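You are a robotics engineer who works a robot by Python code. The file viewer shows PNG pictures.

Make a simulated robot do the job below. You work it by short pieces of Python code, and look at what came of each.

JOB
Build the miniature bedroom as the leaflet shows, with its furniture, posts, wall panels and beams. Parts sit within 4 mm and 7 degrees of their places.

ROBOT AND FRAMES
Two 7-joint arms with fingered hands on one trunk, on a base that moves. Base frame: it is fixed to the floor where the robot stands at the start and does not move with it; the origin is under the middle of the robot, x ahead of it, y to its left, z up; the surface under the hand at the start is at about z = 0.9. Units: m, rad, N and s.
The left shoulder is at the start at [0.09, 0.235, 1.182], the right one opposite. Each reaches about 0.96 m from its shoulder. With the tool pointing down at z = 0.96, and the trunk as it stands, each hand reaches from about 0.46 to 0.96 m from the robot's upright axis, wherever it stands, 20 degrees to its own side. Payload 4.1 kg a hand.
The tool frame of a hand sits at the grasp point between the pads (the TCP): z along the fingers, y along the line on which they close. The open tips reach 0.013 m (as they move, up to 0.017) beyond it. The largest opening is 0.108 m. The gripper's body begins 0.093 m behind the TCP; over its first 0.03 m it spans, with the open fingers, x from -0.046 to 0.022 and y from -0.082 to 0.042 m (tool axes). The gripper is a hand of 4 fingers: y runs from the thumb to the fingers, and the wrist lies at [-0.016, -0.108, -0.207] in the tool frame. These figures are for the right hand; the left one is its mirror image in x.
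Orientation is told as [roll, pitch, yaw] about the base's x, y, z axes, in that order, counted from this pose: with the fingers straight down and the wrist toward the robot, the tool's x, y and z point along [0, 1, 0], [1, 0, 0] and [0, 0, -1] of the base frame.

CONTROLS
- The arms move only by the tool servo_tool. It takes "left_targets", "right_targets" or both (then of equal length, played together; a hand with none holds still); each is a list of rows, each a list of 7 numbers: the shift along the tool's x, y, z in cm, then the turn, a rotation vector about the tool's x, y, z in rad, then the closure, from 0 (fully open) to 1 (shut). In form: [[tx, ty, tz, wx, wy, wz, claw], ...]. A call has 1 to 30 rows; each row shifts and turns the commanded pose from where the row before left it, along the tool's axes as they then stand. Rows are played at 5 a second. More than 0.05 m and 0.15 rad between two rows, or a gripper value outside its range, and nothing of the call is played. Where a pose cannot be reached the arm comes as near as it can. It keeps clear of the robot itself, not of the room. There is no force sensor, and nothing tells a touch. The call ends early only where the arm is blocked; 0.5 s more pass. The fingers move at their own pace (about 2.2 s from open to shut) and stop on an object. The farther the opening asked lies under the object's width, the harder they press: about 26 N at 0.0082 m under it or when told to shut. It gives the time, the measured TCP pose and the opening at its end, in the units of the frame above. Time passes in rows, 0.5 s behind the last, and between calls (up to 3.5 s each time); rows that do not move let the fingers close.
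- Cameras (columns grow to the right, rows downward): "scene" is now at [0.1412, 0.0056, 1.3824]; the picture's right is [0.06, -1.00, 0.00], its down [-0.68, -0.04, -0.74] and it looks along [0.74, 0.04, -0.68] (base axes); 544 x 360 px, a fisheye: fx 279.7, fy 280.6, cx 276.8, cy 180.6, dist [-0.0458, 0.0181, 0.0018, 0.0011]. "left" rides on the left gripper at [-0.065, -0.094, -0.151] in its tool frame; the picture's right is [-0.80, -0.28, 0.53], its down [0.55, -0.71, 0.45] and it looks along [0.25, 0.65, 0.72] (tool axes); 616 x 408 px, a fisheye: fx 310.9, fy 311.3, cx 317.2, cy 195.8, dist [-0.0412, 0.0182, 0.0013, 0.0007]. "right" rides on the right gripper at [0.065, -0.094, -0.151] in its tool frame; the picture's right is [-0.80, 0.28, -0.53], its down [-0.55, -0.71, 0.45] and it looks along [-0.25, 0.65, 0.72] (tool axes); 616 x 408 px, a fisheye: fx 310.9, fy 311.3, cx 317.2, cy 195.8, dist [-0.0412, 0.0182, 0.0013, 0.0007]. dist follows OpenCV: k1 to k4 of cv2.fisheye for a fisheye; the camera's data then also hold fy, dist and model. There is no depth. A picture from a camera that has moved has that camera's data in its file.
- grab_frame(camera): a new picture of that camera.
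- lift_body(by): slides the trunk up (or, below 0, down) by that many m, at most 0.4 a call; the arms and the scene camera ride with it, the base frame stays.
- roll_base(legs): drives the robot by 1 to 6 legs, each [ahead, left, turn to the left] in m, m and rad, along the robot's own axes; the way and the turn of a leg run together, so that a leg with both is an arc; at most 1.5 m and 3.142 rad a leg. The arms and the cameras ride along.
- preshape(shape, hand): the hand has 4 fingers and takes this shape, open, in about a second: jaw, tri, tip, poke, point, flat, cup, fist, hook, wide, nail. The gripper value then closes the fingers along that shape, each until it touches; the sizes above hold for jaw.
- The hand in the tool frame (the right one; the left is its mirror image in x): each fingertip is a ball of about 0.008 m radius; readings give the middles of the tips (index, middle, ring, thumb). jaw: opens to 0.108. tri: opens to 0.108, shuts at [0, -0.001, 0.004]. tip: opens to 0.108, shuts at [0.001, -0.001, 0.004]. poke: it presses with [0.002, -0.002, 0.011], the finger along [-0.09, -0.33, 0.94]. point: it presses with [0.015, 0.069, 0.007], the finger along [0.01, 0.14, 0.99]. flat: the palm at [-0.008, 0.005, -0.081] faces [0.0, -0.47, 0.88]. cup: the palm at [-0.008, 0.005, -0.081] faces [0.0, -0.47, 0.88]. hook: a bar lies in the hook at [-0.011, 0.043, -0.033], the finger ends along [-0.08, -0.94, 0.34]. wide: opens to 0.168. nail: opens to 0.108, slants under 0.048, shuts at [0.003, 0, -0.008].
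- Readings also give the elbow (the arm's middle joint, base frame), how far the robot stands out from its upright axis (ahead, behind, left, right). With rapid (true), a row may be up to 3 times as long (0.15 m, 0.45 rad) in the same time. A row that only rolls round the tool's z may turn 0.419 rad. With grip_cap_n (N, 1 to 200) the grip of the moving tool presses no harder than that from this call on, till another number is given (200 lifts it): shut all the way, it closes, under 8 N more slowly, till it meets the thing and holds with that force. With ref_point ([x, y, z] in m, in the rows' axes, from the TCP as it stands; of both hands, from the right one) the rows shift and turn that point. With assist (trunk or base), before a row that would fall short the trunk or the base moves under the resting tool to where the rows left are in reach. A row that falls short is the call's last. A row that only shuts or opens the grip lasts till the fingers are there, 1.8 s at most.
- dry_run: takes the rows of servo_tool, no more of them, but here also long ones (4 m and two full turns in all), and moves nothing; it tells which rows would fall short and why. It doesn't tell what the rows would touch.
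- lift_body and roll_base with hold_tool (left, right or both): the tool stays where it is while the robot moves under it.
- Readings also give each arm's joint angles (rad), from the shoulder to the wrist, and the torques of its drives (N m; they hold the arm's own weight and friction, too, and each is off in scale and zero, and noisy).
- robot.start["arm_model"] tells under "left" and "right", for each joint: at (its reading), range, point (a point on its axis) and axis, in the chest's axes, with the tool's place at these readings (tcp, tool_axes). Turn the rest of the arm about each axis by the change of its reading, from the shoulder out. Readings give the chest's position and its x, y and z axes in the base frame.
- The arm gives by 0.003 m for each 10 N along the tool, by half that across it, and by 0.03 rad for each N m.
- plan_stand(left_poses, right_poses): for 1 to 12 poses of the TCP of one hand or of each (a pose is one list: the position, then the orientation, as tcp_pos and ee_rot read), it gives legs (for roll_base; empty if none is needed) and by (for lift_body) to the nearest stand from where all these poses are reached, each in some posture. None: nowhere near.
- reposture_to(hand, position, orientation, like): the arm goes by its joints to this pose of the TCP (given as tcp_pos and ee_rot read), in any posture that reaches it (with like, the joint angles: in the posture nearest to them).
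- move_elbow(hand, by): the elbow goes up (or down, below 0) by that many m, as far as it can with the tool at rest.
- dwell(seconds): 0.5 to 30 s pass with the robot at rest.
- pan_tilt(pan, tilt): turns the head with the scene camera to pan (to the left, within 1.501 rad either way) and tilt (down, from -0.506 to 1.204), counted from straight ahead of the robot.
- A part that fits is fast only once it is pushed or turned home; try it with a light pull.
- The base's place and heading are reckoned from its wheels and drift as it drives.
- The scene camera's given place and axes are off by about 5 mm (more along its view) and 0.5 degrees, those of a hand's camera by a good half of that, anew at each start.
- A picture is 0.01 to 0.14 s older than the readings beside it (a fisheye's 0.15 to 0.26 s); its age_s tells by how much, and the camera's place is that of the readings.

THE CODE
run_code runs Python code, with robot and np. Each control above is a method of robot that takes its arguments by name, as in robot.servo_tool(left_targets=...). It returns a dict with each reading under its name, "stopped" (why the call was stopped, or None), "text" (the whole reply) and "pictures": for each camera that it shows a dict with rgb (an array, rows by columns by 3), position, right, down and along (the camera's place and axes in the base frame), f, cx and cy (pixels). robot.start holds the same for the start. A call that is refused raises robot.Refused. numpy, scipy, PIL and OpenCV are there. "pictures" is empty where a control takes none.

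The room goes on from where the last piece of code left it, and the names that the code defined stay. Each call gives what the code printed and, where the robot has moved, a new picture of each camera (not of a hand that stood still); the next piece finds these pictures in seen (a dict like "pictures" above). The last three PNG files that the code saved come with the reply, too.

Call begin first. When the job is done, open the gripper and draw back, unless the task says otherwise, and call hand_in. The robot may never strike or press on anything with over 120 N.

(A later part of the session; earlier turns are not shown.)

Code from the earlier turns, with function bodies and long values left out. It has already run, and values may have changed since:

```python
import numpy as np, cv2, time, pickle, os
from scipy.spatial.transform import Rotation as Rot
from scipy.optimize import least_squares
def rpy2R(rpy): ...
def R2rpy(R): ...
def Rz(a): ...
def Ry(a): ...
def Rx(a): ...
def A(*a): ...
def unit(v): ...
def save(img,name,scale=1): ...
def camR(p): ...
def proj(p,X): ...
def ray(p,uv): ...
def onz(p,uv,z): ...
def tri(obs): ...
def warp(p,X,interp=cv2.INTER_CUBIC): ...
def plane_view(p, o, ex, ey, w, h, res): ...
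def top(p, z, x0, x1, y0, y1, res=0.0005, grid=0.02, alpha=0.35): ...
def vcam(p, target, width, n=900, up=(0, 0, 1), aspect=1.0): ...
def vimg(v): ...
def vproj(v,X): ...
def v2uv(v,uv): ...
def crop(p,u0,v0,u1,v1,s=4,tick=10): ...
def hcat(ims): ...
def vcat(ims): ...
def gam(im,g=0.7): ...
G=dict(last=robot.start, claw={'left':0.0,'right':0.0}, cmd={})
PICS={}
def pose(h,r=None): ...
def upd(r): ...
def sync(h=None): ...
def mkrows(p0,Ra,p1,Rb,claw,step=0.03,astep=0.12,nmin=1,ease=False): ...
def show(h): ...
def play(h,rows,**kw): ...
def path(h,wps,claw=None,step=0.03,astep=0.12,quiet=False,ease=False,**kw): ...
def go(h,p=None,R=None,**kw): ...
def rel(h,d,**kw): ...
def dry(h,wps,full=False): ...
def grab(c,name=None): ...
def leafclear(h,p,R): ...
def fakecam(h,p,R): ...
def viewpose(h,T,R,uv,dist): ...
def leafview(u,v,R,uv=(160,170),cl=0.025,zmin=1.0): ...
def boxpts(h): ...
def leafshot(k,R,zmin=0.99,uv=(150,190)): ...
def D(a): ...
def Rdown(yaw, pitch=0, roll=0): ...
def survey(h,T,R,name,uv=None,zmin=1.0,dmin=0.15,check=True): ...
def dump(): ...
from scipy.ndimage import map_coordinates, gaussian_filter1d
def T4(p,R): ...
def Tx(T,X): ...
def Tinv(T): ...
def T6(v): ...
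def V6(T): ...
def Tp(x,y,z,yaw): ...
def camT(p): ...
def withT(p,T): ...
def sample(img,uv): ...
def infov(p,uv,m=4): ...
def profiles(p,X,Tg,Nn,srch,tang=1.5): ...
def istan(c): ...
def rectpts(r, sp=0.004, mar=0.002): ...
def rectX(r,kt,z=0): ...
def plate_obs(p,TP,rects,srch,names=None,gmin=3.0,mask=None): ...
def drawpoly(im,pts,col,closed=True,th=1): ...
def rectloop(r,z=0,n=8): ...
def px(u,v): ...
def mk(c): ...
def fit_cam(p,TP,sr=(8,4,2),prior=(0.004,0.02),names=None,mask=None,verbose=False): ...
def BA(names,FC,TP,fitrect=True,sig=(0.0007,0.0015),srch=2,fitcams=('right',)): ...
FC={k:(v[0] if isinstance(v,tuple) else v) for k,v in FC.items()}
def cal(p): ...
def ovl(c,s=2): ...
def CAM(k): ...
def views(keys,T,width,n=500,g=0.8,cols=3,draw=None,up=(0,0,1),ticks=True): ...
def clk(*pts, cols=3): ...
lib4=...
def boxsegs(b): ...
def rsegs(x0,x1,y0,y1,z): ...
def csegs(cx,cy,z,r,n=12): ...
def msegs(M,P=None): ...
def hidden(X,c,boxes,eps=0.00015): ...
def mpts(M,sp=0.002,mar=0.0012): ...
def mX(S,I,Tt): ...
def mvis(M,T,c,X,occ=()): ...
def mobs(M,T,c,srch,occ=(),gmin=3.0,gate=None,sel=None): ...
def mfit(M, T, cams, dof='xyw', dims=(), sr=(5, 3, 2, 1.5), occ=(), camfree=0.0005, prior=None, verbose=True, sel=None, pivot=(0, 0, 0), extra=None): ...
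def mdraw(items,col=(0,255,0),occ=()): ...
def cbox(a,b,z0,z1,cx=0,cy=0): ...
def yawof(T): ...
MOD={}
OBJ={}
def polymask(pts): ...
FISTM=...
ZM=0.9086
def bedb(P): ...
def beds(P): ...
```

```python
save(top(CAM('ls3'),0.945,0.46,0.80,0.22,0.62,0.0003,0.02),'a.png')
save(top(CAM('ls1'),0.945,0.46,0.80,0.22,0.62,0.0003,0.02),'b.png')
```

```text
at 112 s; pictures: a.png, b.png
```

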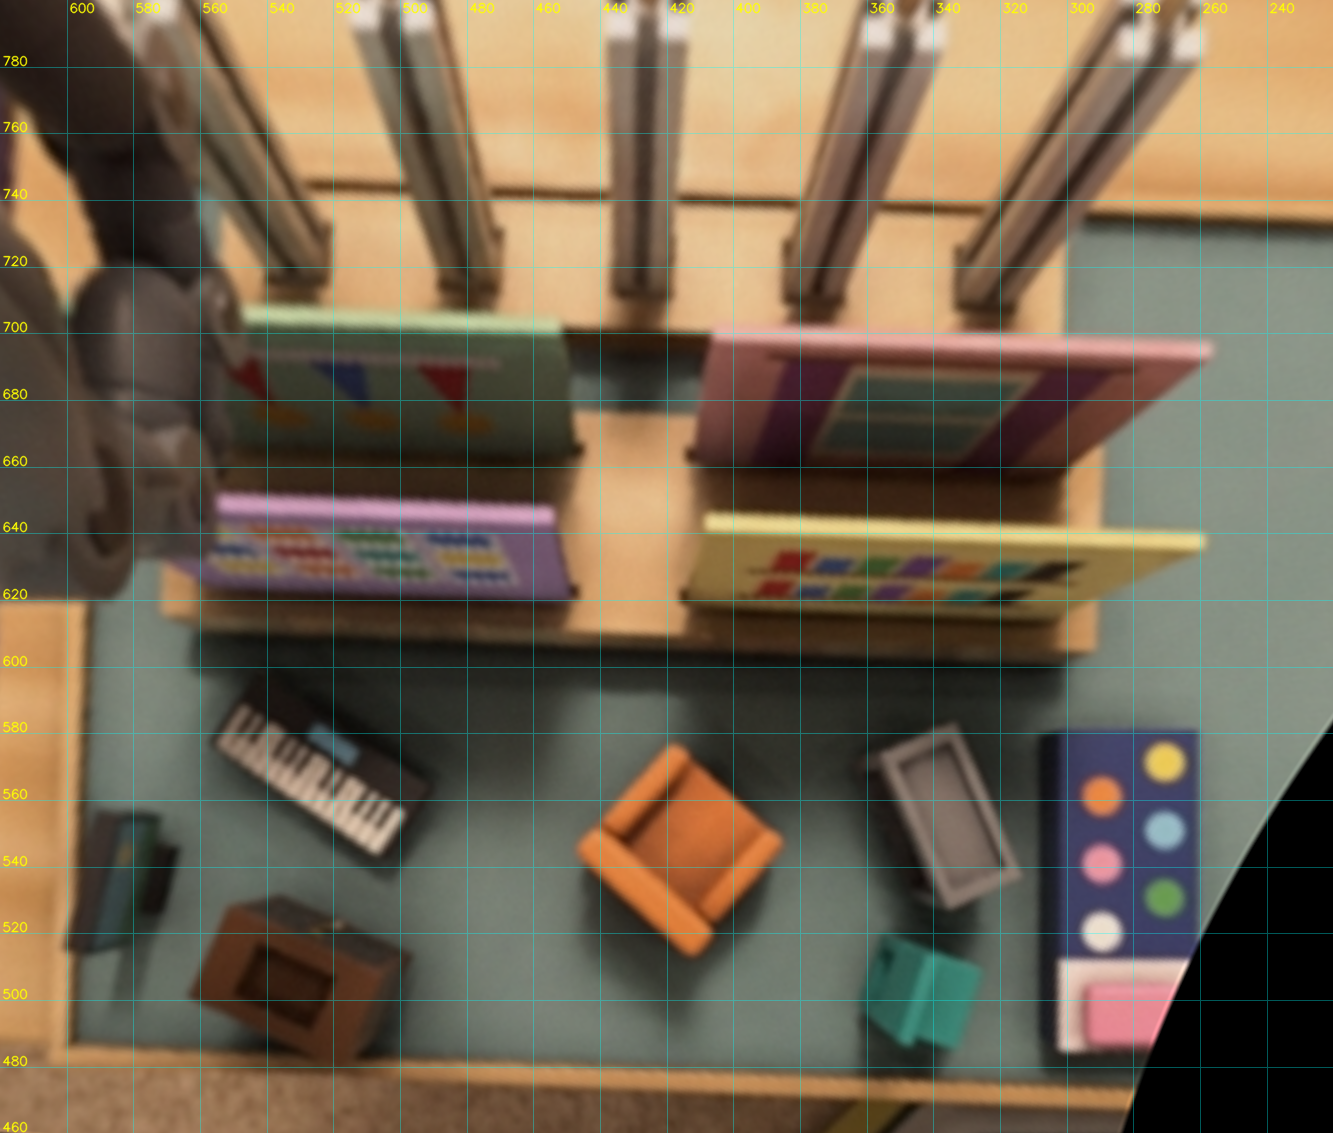

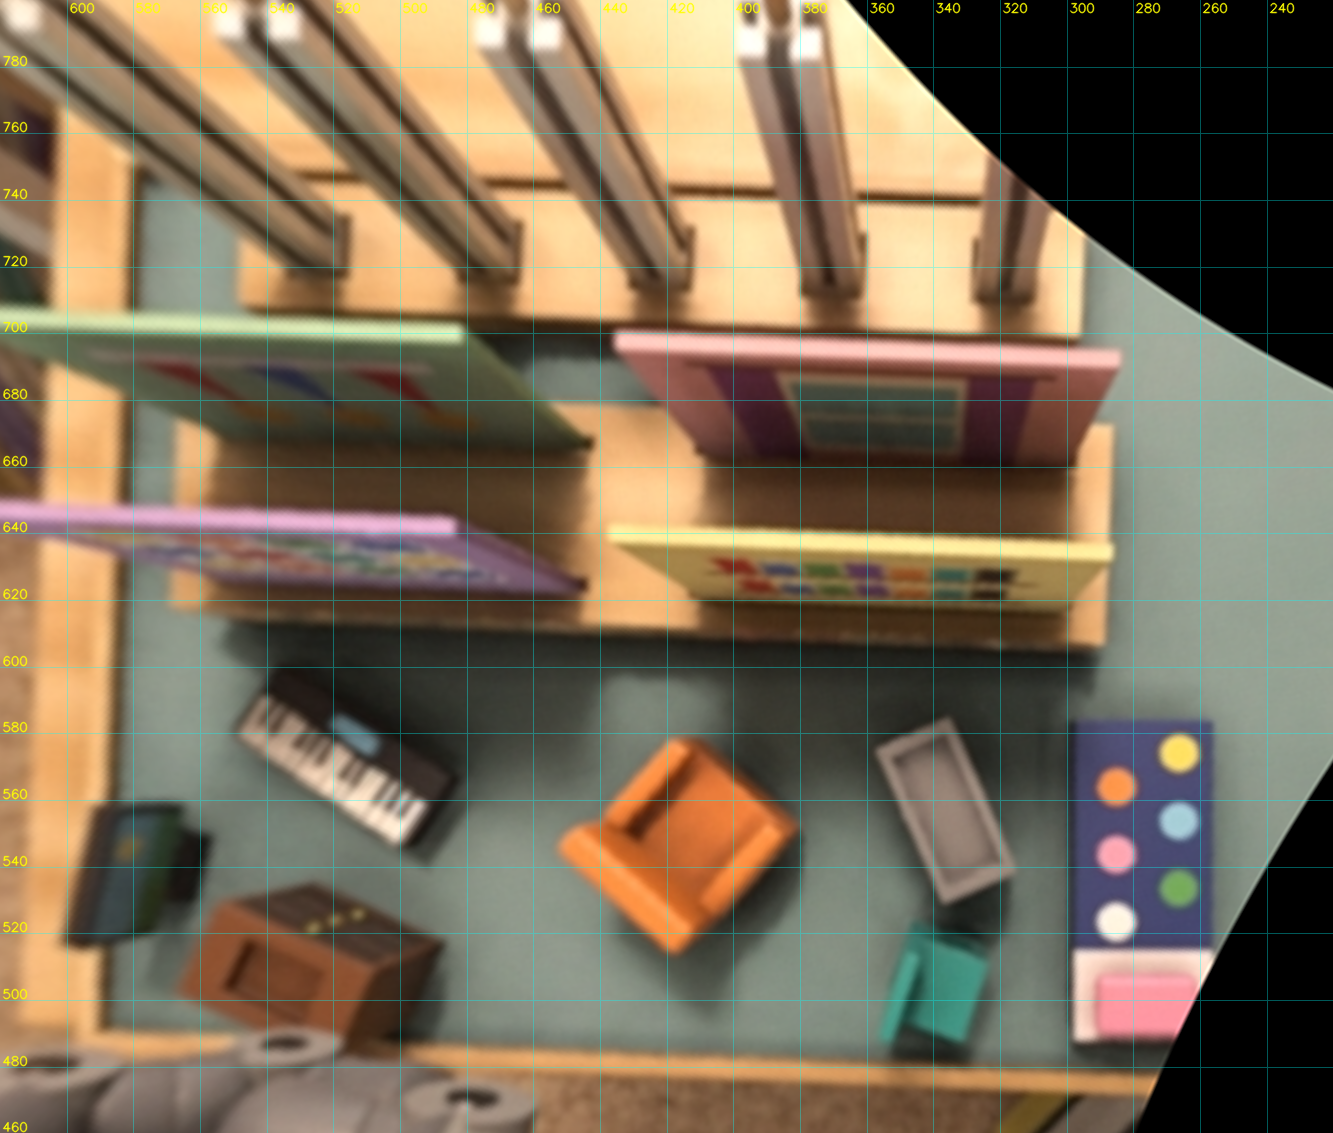

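```python
def leftclear(h,p,R):
    b=boxpts(h); lo=b.min(0); hi=b.max(0)
    g=np.array([[x,y,z] for x in np.linspace(lo[0],hi[0],4) for y in np.linspace(lo[1],hi[1],5) for z in np.linspace(lo[2],hi[2],5)])
    P=p+g@R.T
    zs=np.where((P[:,0]>0.585)&(P[:,1]>0.26)&(P[:,1]<0.61),1.06,np.where(P[:,0]>0.42,0.995,0.95))
    return (P[:,2]-zs).min()
def survey2(h,T,R,name,uv=None,dmin=0.15,via=None):
    if uv is None: uv=(170,220) if h=='right' else (450,220)
    for d in np.arange(dmin,0.5,0.005):
        p=viewpose(h,T,R,uv,d)
        if leftclear(h,p,R)>0 and leafclear(h,p,R)[0]>0.03: break
    p0,Ra=G['cmd'][h]; rv=Rot.from_matrix(Ra.T@R).as_rotvec()
    cl=min(leftclear(h,p0+(p-p0)*s,Ra@Rot.from_rotvec(rv*s).as_matrix()) for s in np.linspace(0,1,12))
    w=[(p,R)]
    if cl<-0.008:
        zt=max(p0[2],p[2],1.09); w=[(A(p0[0],p0[1],zt),None),(A(p[0],p[1],zt),R),(p,R)]
    t=dry(h,w)
    if not t.startswith('every'): print(name,p,t); return None
    path(h,w,step=0.03,quiet=True); upd(robot.dwell(seconds=0.5)); print(name,np.round(p,3),round(d,3))
    pc=grab(h,name); FC.pop(name,None)
    if G['last'][h+'_shape']=='fist': pc['mask']=FISTM[h]
    return pc
ims=[]
for i,(T,yaw,pit,rol) in enumerate([((0.53,0.52,0.93),20,10,0),((0.53,0.52,0.93),60,0,-15),((0.53,0.52,0.93),110,0,-10),((0.53,0.52,0.93),160,0,0),((0.53,0.36,0.93),160,0,0),((0.53,0.36,0.93),110,0,-10),((0.53,0.36,0.93),60,0,-15),((0.53,0.36,0.93),15,5,0)]):
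    pc=survey2('left',T,Rdown(yaw,pit,rol),'lf%d'%i)
    if pc: ims.append(pc['rgb'])
save(vcat([hcat(ims[i:i+2]) for i in range(0,4,2)]),'a.png',1.3)
save(vcat([hcat(ims[i:i+2]) for i in range(4,len(ims),2)]),'b.png',1.3)
```

```text
lf0 [0.507 0.597 0.996] 0.24
lf1 [0.433 0.556 0.995] 0.265
lf2 [0.446 0.478 0.99 ] 0.25
lf3 [0.505 0.444 0.987] 0.23
lf4 [0.505 0.284 0.987] 0.23
lf5 [0.446 0.318 0.99 ] 0.25
lf6 [0.433 0.396 0.995] 0.265
lf7 [0.51  0.438 0.992] 0.235
at 135 s; pictures: scene, left, a.png, b.png
```

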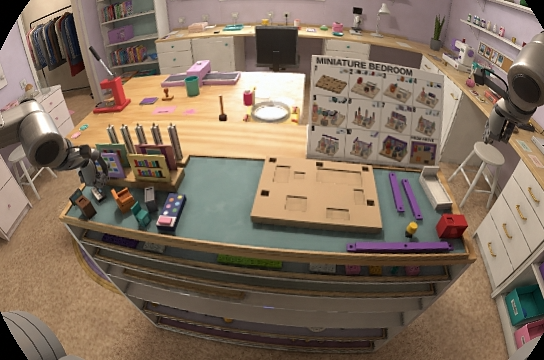

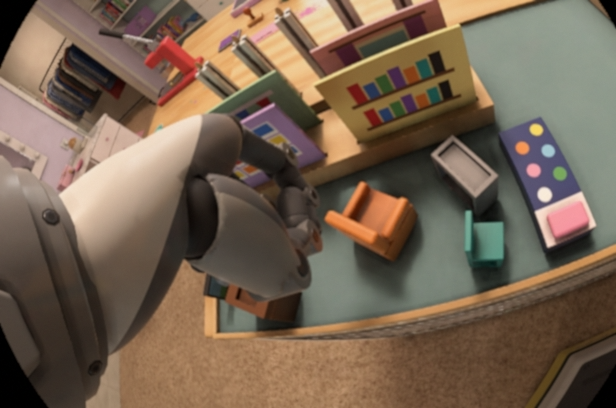

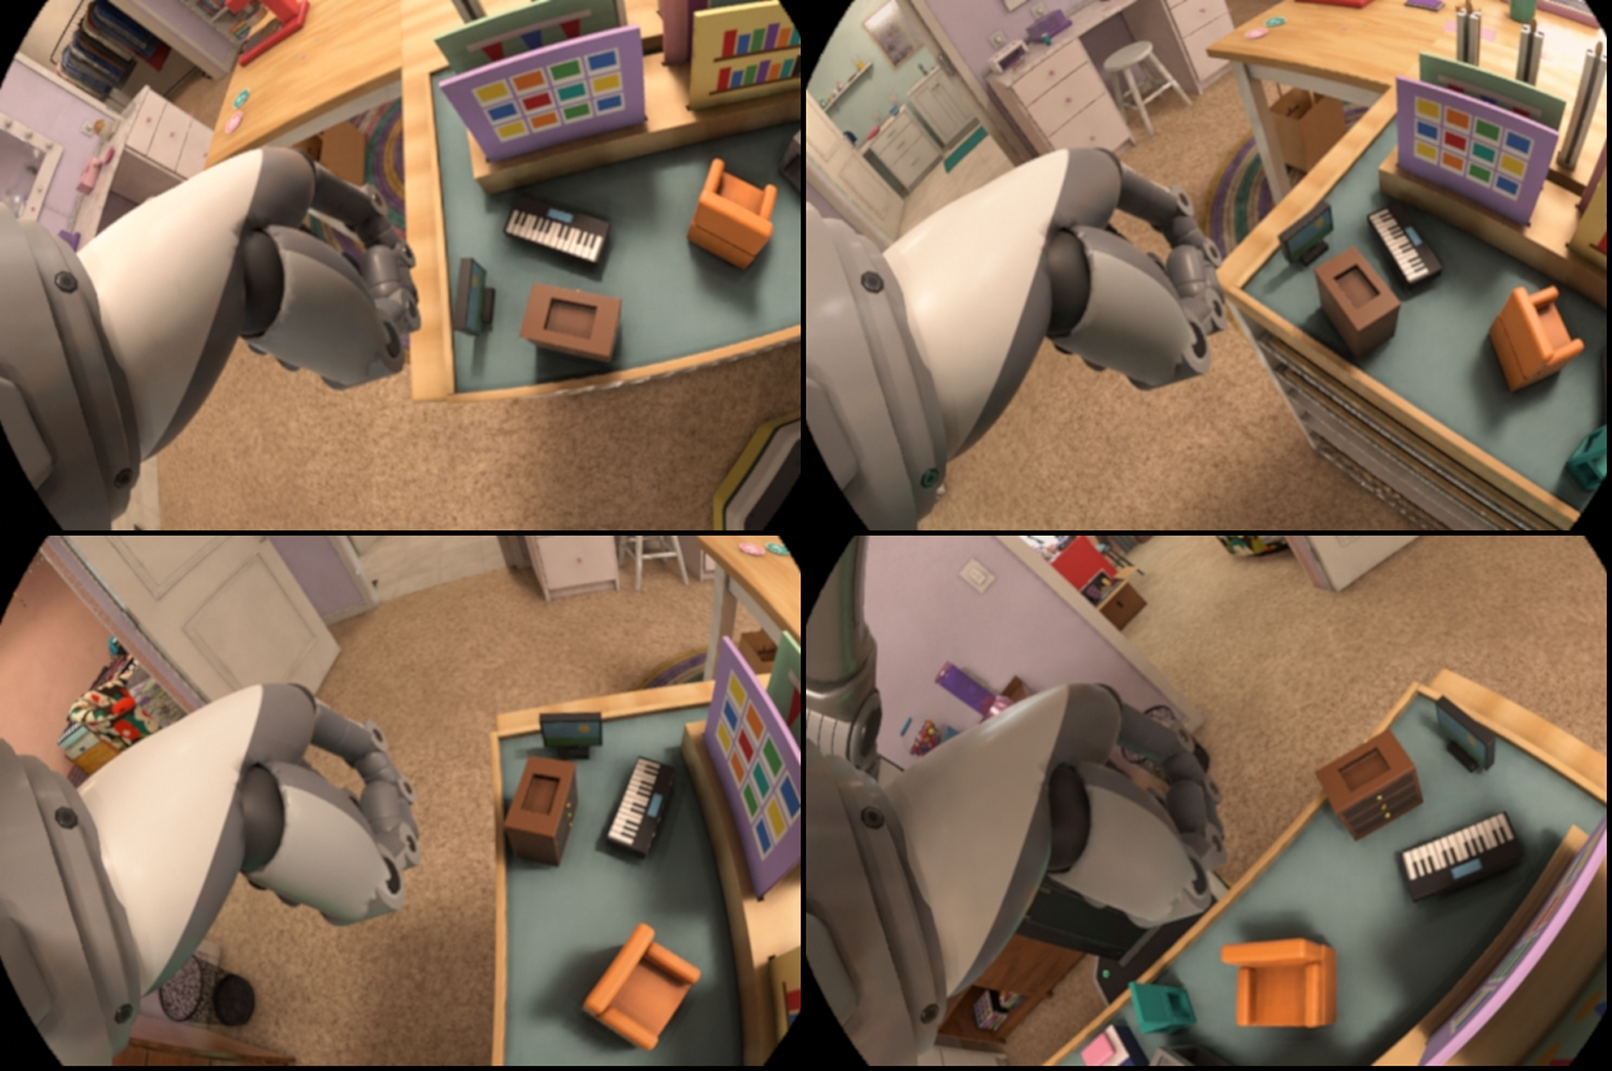

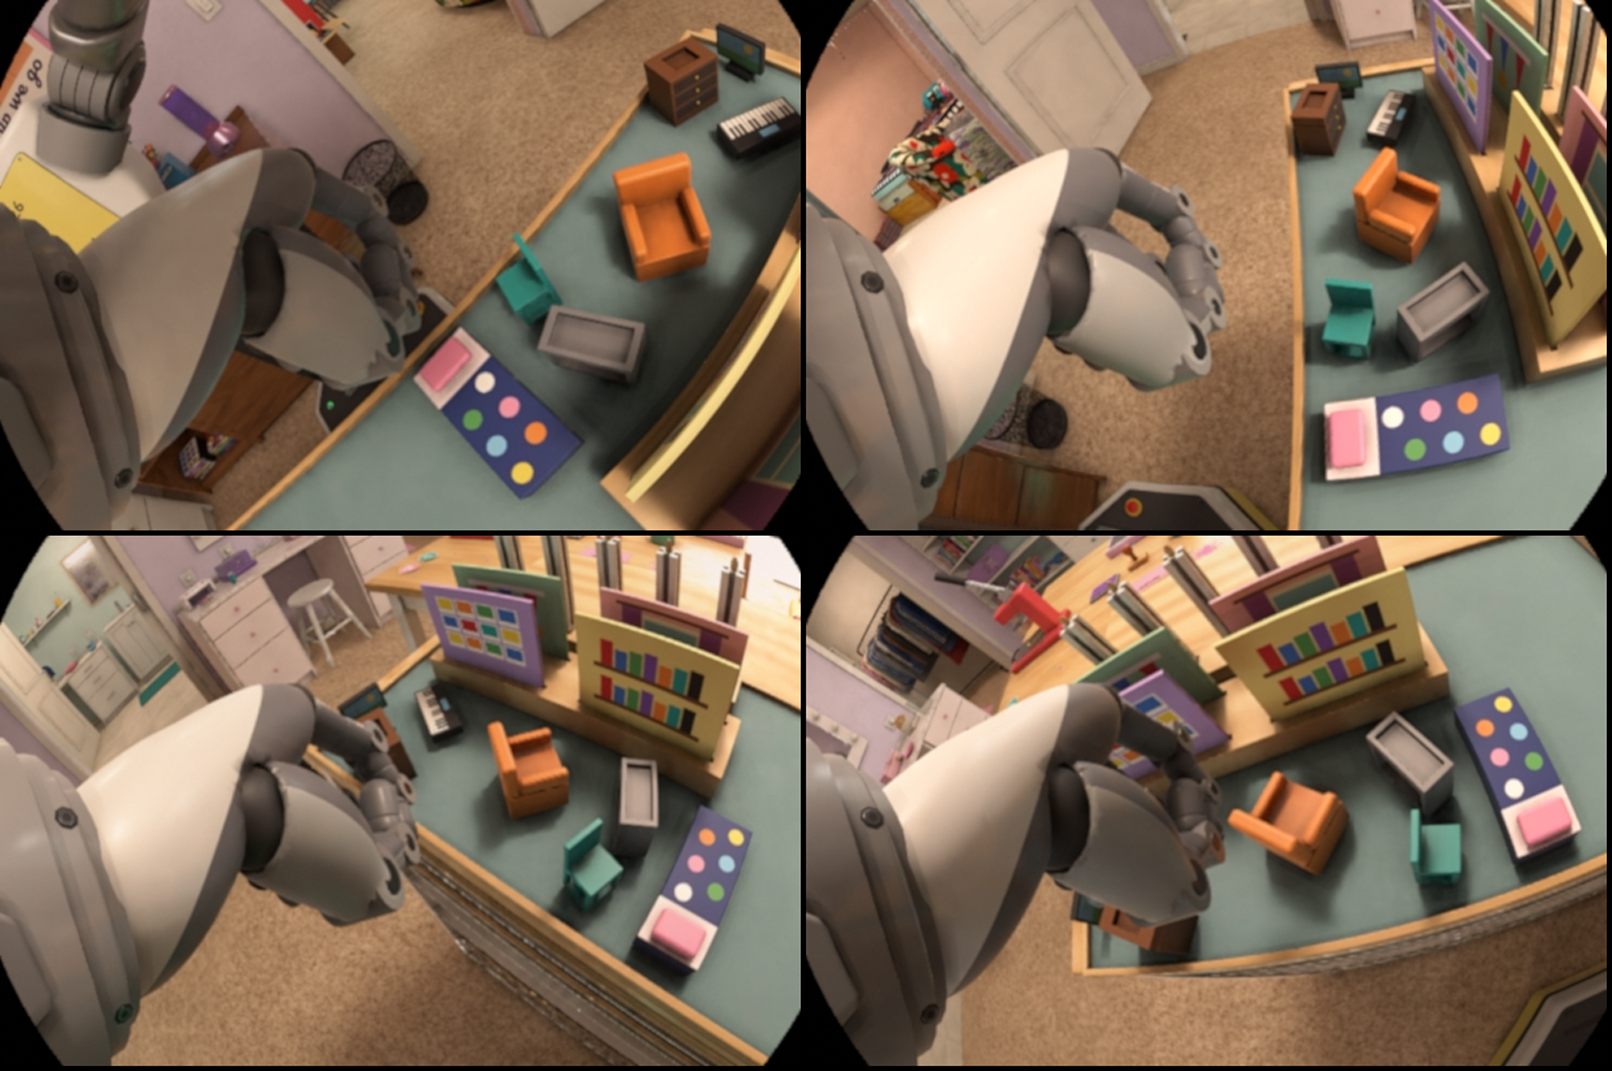

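```python
dump()
ZM=0.9092
MOD['bed']['P'].update(a=54,b=116,h=23,t=5,H=51,ra=45.4,r0=-50.7,r1=52.7)
def recbox(P0,gate=None):
    return dict(P=P0,boxes=lambda P:[cbox(P['a'],P['b'],0,P['h'])],segs=lambda P:boxsegs(cbox(P['a'],P['b'],0,P['h']))+rsegs(*cbox(P['ra'],P['rb'],0,0,P['rx'],P['ry'])[:4],P['h']),gate=gate)
MOD['dresser']=recbox(dict(a=30,b=50,h=42,rx=0,ry=0,ra=16,rb=26))
OBJ['dresser']=mfit(MOD['dresser'],Tp(0.507,0.532,ZM,D(157)),['lf0','lf1','lf2','lf3','lf4','ls3'],'xyzw',('h',),sr=(8,5,3))
OBJ['dresser']=mfit(MOD['dresser'],OBJ['dresser'],['lf0','lf1','lf2','lf3','lf4','ls3'],'xyzw',('a','b','h','rx','ry','ra','rb'),sr=(3,2,1.5))
save(views(G['fitcams'],OBJ['dresser'][:3,3]+[0,0,0.02],0.10,g=0.6,draw=mdraw([(MOD['dresser'],OBJ['dresser'])])),'a.png')
save(views(['lf4','lf5','lf6','lf7','ls0','s_l'],(0.556,0.336,0.925),0.10,g=0.55),'b.png')
```

```text
fit [506.7 532.3 907.5] [  0.    0.  155.5] sd {'x': 0.22, 'y': 0.26, 'z': 0.56, 'w': 0.19} {'h': '43.91(0.34)'} n/med [(215, 0.28), (194, 0.28), (215, 0.39), (181, 0.21), (214, 0.26), (213, 0.38)]
fit [506.7 532.4 907.5] [  0.    0.  155.4] sd {'x': 0.22, 'y': 0.28, 'z': 0.57, 'w': 0.11} {'a': '30.02(0.10)', 'b': '49.81(0.14)', 'h': '43.92(0.22)', 'rx': '-0.01(0.07)', 'ry': '-0.10(0.09)', 'ra': '17.34(0.12)', 'rb': '25.59(0.16)'} n/med [(207, 0.19), (191, 0.21), (212, 0.24), (182, 0.15), (213, 0.17), (205, 0.21)]
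at 135 s; pictures: a.png, b.png
```

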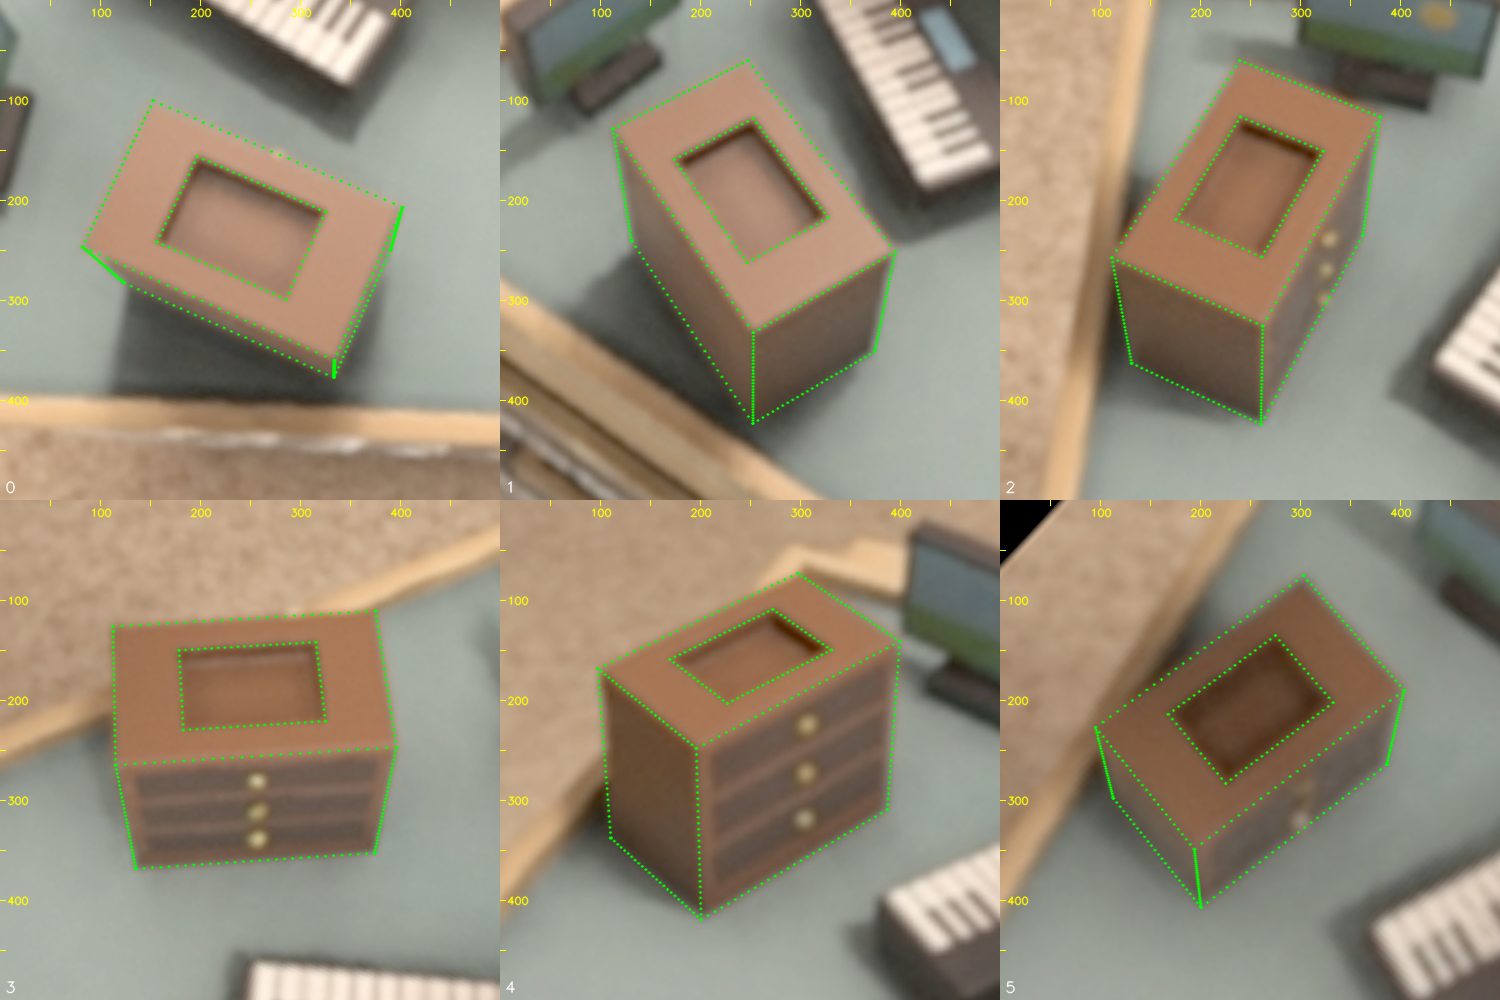

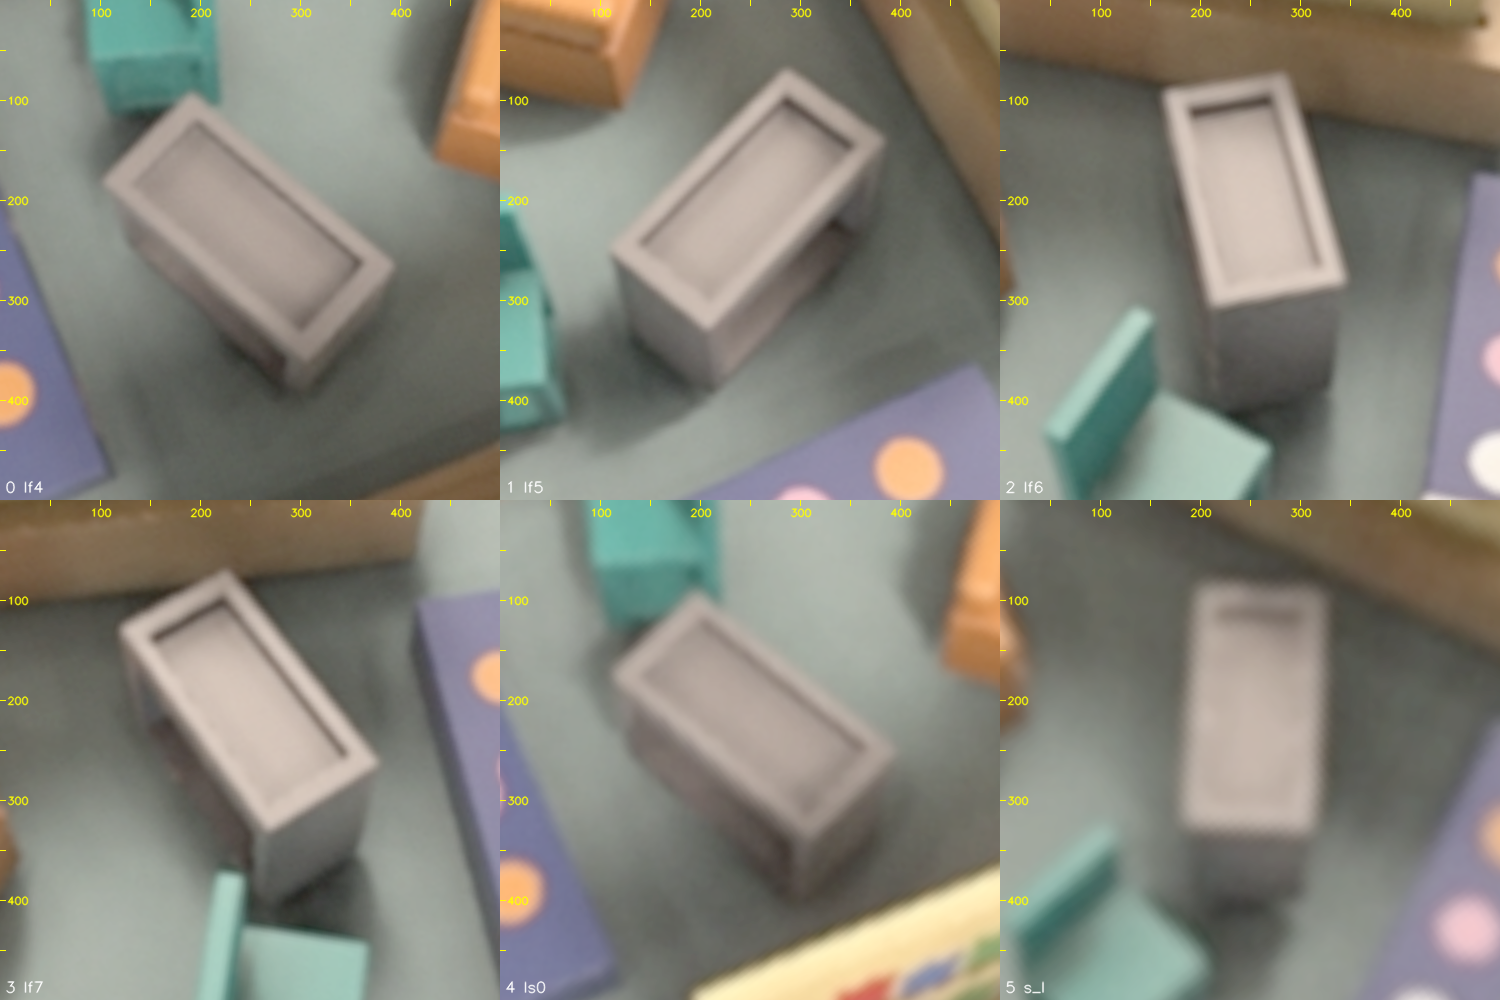

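```python
ZM=0.9086
MOD['dresser']['P'].update(a=30,b=50,h=44,rx=0,ry=0,ra=17.4,rb=25.4)
MOD['stand']=recbox(dict(a=50,b=24,h=38,rx=0,ry=0,ra=42,rb=17.4))
ks=['lf4','lf5','lf6','lf7','ls0','ls2']
OBJ['stand']=mfit(MOD['stand'],Tp(0.556,0.336,ZM,D(24)),ks,'xyw',('h',),sr=(5,3,2))
OBJ['stand']=mfit(MOD['stand'],OBJ['stand'],ks,'xyzw',('a','b','h','rx','ry','ra','rb'),sr=(2,1.5,1.5))
a=views(G['fitcams'][:3],OBJ['stand'][:3,3]+[0,0,0.02],0.10,g=0.6,draw=mdraw([(MOD['stand'],OBJ['stand'])]))
MOD['matt']=dict(P=dict(a=44,b=102,h=16),boxes=lambda P:[cbox(P['a'],P['b'],0,P['h'])])
OBJ['matt']=mfit(MOD['matt'],Tp(0.535,0.275,ZM,D(-90)),ks,'xyw',('h',),sr=(6,4,2))
OBJ['matt']=mfit(MOD['matt'],OBJ['matt'],ks,'xyw',('a','b','h'),sr=(2,1.5,1.5))
b=views(G['fitcams'][1:4],OBJ['matt'][:3,3]+[0,0,0.01],0.13,g=0.6,draw=mdraw([(MOD['matt'],OBJ['matt'])]))
save(np.vstack([a,b]),'a.png')
save(views(['lf4','lf5','lf6','lf7','lf3','ls2'],(0.503,0.342,0.93),0.08,g=0.65),'b.png')
save(views(['lf4','lf5','lf6','lf7','lf1','lf2'],(0.547,0.415,0.93),0.10,g=0.75),'c.png')
```

```text
fit [556.9 336.3 908.6] [ 0.   0.  23.4] sd {'x': 0.22, 'y': 0.21, 'w': 0.13} {'h': '38.63(0.31)'} n/med [(189, 0.28), (202, 0.24), (201, 0.34), (201, 0.17), (177, 0.24), (186, 0.25)]
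fit [557.  336.4 907.2] [ 0.   0.  23.4] sd {'x': 0.23, 'y': 0.21, 'z': 0.81, 'w': 0.1} {'a': '50.38(0.14)', 'b': '24.28(0.09)', 'h': '39.01(0.59)', 'rx': '-0.04(0.08)', 'ry': '0.03(0.05)', 'ra': '41.87(0.17)', 'rb': '17.93(0.09)'} n/med [(189, 0.2), (204, 0.18), (196, 0.26), (192, 0.13), (174, 0.14), (186, 0.18)]
fit [533.2 273.1 908.6] [  0.    0.  -90.2] sd {'x': 0.22, 'y': 0.21, 'w': 0.07} {'h': '17.61(0.23)'} n/med [(174, 0.33), (145, 0.43), (164, 0.33), (173, 0.13), (143, 0.18), (146, 0.13)]
fit [533.2 273.  908.6] [  0.    0.  -90.3] sd {'x': 0.21, 'y': 0.21, 'w': 0.05} {'a': '43.96(0.10)', 'b': '102.77(0.17)', 'h': '17.02(0.31)'} n/med [(174, 0.24), (149, 0.31), (160, 0.23), (171, 0.12), (143, 0.13), (146, 0.12)]
at 135 s; pictures: a.png, b.png, c.png
```

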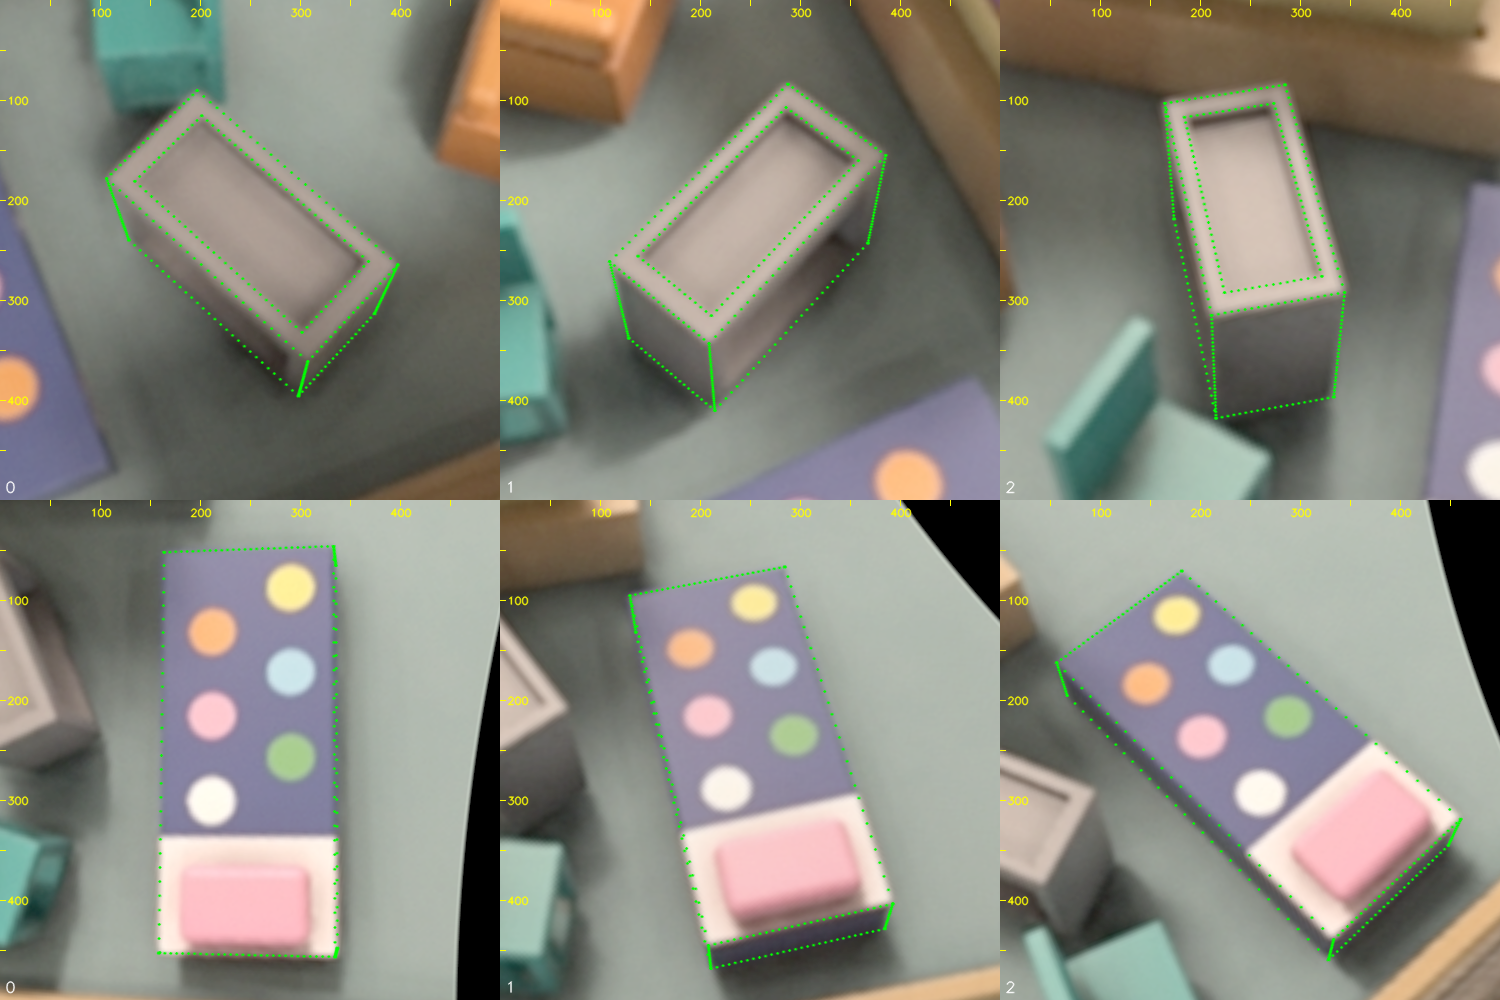

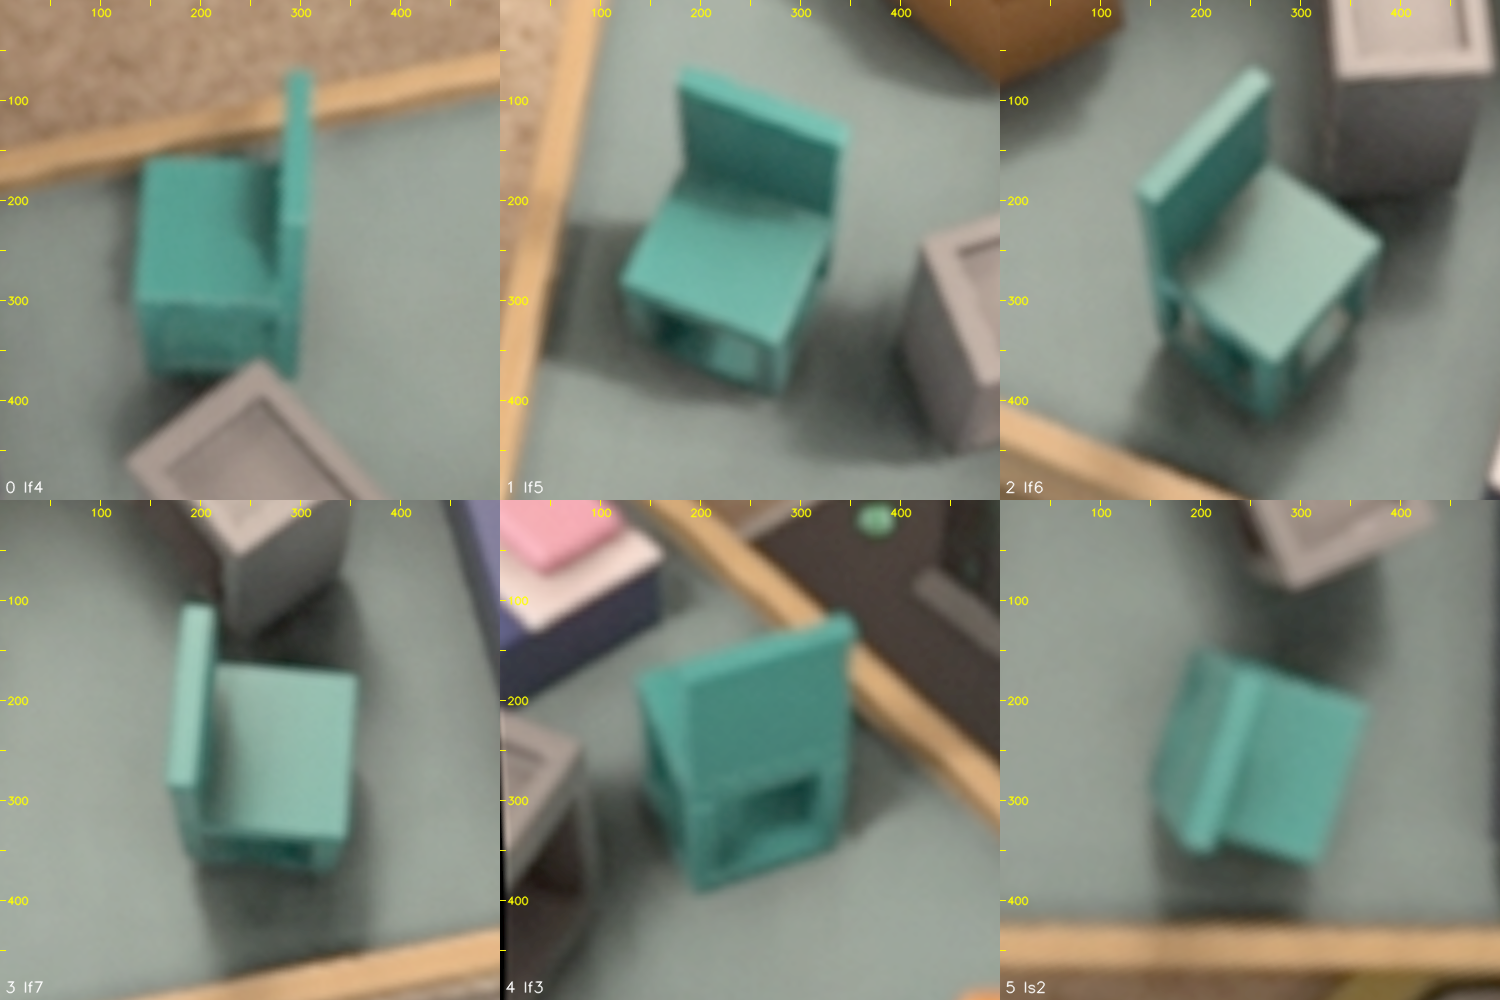

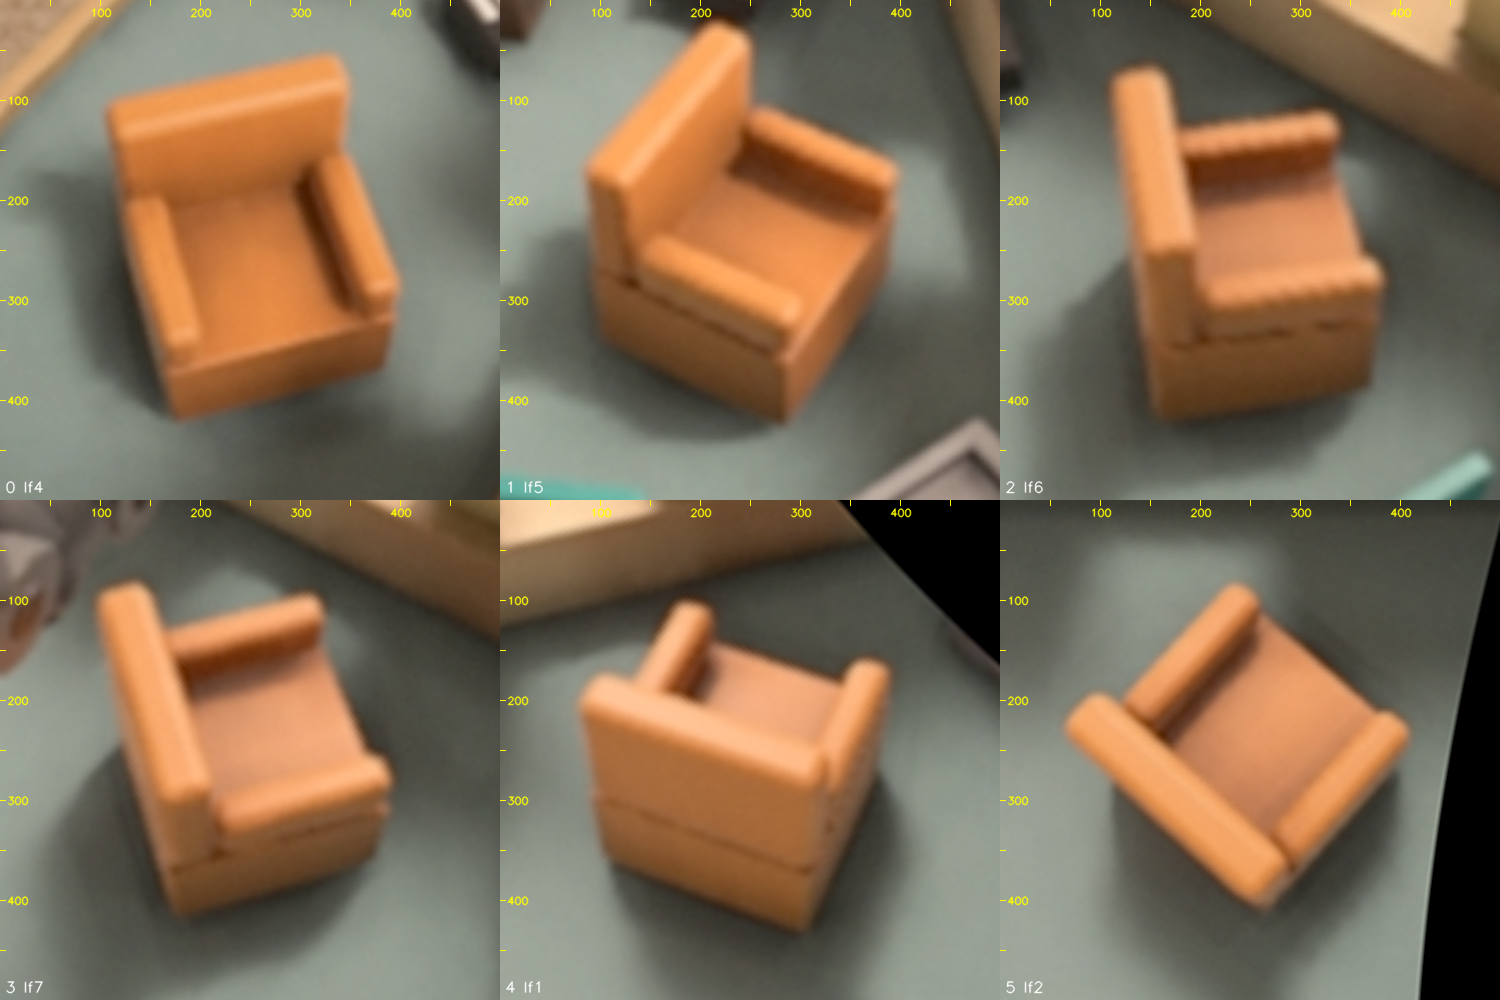

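```python
MOD['stand']['P'].update(a=50,b=24,h=38,rx=0,ry=0,ra=41.4,rb=17.4)
MOD['matt']['P'].update(a=44,b=102,h=17)
def chb(P): return [cbox(P['a'],P['b'],0,P['h']),(-P['a']/2,P['a']/2,-P['b']/2,-P['b']/2+P['t'],0,P['H'])]
def chs(P):
    a,b,h,t,H=P['a']/2,P['b']/2,P['h'],P['t'],P['H']; S=rsegs(-a,a,-b,b,0)+rsegs(-a,a,-b,-b+t,H)
    for x in(-a,a): S+=[((x,b,0),(x,b,h)),((x,-b,0),(x,-b,H)),((x,-b+t,h),(x,-b+t,H)),((x,-b+t,h),(x,b,h))]
    return S+[((-a,b,h),(a,b,h))]
MOD['chair']=dict(P=dict(a=26,b=26,h=24,t=4,H=50),boxes=chb,segs=chs,gate=lambda c:c[1]>1.35*c[0])
ks=['lf4','lf5','lf6','lf7','lf3','ls2']
OBJ['chair']=mfit(MOD['chair'],Tp(0.503,0.342,ZM,D(163)),ks,'xyw',('h','H'),sr=(6,4,2),occ=[(MOD['stand'],OBJ['stand'])])
OBJ['chair']=mfit(MOD['chair'],OBJ['chair'],ks,'xyzw',('a','b','h','t','H'),sr=(2,1.5,1.5),occ=[(MOD['stand'],OBJ['stand'])])
a=views(G['fitcams'][1:4],OBJ['chair'][:3,3]+[0,0,0.025],0.08,g=0.6,draw=mdraw([(MOD['chair'],OBJ['chair'])]))
def arb(P):
    a,b=P['a']/2,P['b']/2
    return [(-a,a,-b,b,0,P['h']),(a-P['t'],a,-b,b,0,P['H']),(-a,a,-b,-b+P['w'],0,P['ha']),(-a,a,b-P['w'],b,0,P['ha'])]
def ars(P):
    a,b,h,t,H,ha=P['a']/2,P['b']/2,P['h'],P['t'],P['H'],P['ha']; e=0.6
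    S=rsegs(-a,a,-b,b,0)+rsegs(a-t+e,a-e,-b+e,b-e,H-e)+[((-a,-b+P['w'],h),(-a,b-P['w'],h))]
    for y in(-1,1): S+=[((a,y*b,0),(a,y*b,h)),((-a,y*b,0),(-a,y*b,h)),((a-e,y*(b-e),h+2),(a-e,y*(b-e),H-3)),((-a+2,y*(b-e),ha-e),(a-t-2,y*(b-e),ha-e))]
    return S
def arb2(P): return [tuple(np.array(b)+(np.array([.7,-.7,.7,-.7,0,-.7]) if i else 0)) for i,b in enumerate(arb(P))]
MOD['arm']=dict(P=dict(a=44,b=46,h=20,t=9,H=50,ha=31,w=7),boxes=arb2,segs=ars,gate=lambda c:c[0]>1.3*c[1])
ks=['lf4','lf5','lf6','lf7','lf1','lf2']
OBJ['arm']=mfit(MOD['arm'],Tp(0.547,0.415,ZM,D(140)),ks,'xyw',('h','H','ha'),sr=(6,4,2))
OBJ['arm']=mfit(MOD['arm'],OBJ['arm'],ks,'xyzw',('a','b','h','t','H','ha'),sr=(2,1.5,1.5))
b=views(G['fitcams'][0:5:2],OBJ['arm'][:3,3]+[0,0,0.025],0.10,g=0.7,draw=mdraw([(MOD['arm'],OBJ['arm'])]))
save(np.vstack([a,b]),'a.png')
save(views(['lf0','lf1','lf2','lf3','lf4','ls1'],(0.537,0.575,0.925),0.07,g=0.6),'b.png')
save(views(['lf0','lf1','lf2','lf3','lf4','lf5'],(0.568,0.52,0.92),0.09,g=0.6),'c.png')
```

```text
fit [501.4 339.3 908.6] [  0.    0.  161.2] sd {'x': 0.22, 'y': 0.22, 'w': 0.23} {'h': '26.93(0.38)', 'H': '52.63(0.29)'} n/med [(133, 0.27), (144, 0.37), (120, 0.32), (129, 0.22), (135, 0.24), (153, 0.31)]
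fit [501.3 339.2 907.8] [  0.    0.  161.4] sd {'x': 0.22, 'y': 0.22, 'z': 0.59, 'w': 0.17} {'a': '26.04(0.11)', 'b': '25.81(0.10)', 'h': '27.91(0.37)', 't': '3.67(0.07)', 'H': '53.17(0.34)'} n/med [(131, 0.16), (141, 0.33), (114, 0.22), (126, 0.12), (145, 0.26), (155, 0.3)]
fit [547.2 415.9 908.6] [  0.    0.  137.9] sd {'x': 0.22, 'y': 0.22, 'w': 0.14} {'h': '22.74(0.31)', 'H': '53.08(0.22)', 'ha': '35.32(0.23)'} n/med [(183, 0.24), (178, 0.21), (190, 0.4), (188, 0.42), (184, 0.27), (134, 0.28)]
fit [546.7 416.  909.2] [  0.    0.  137.8] sd {'x': 0.25, 'y': 0.25, 'z': 0.57, 'w': 0.11} {'a': '44.00(0.13)', 'b': '45.68(0.13)', 'h': '23.19(0.37)', 't': '10.61(0.08)', 'H': '53.49(0.29)', 'ha': '35.61(0.28)'} n/med [(130, 0.31), (178, 0.21), (187, 0.24), (183, 0.3), (166, 0.27), (149, 0.21)]
at 135 s; pictures: a.png, b.png, c.png
```

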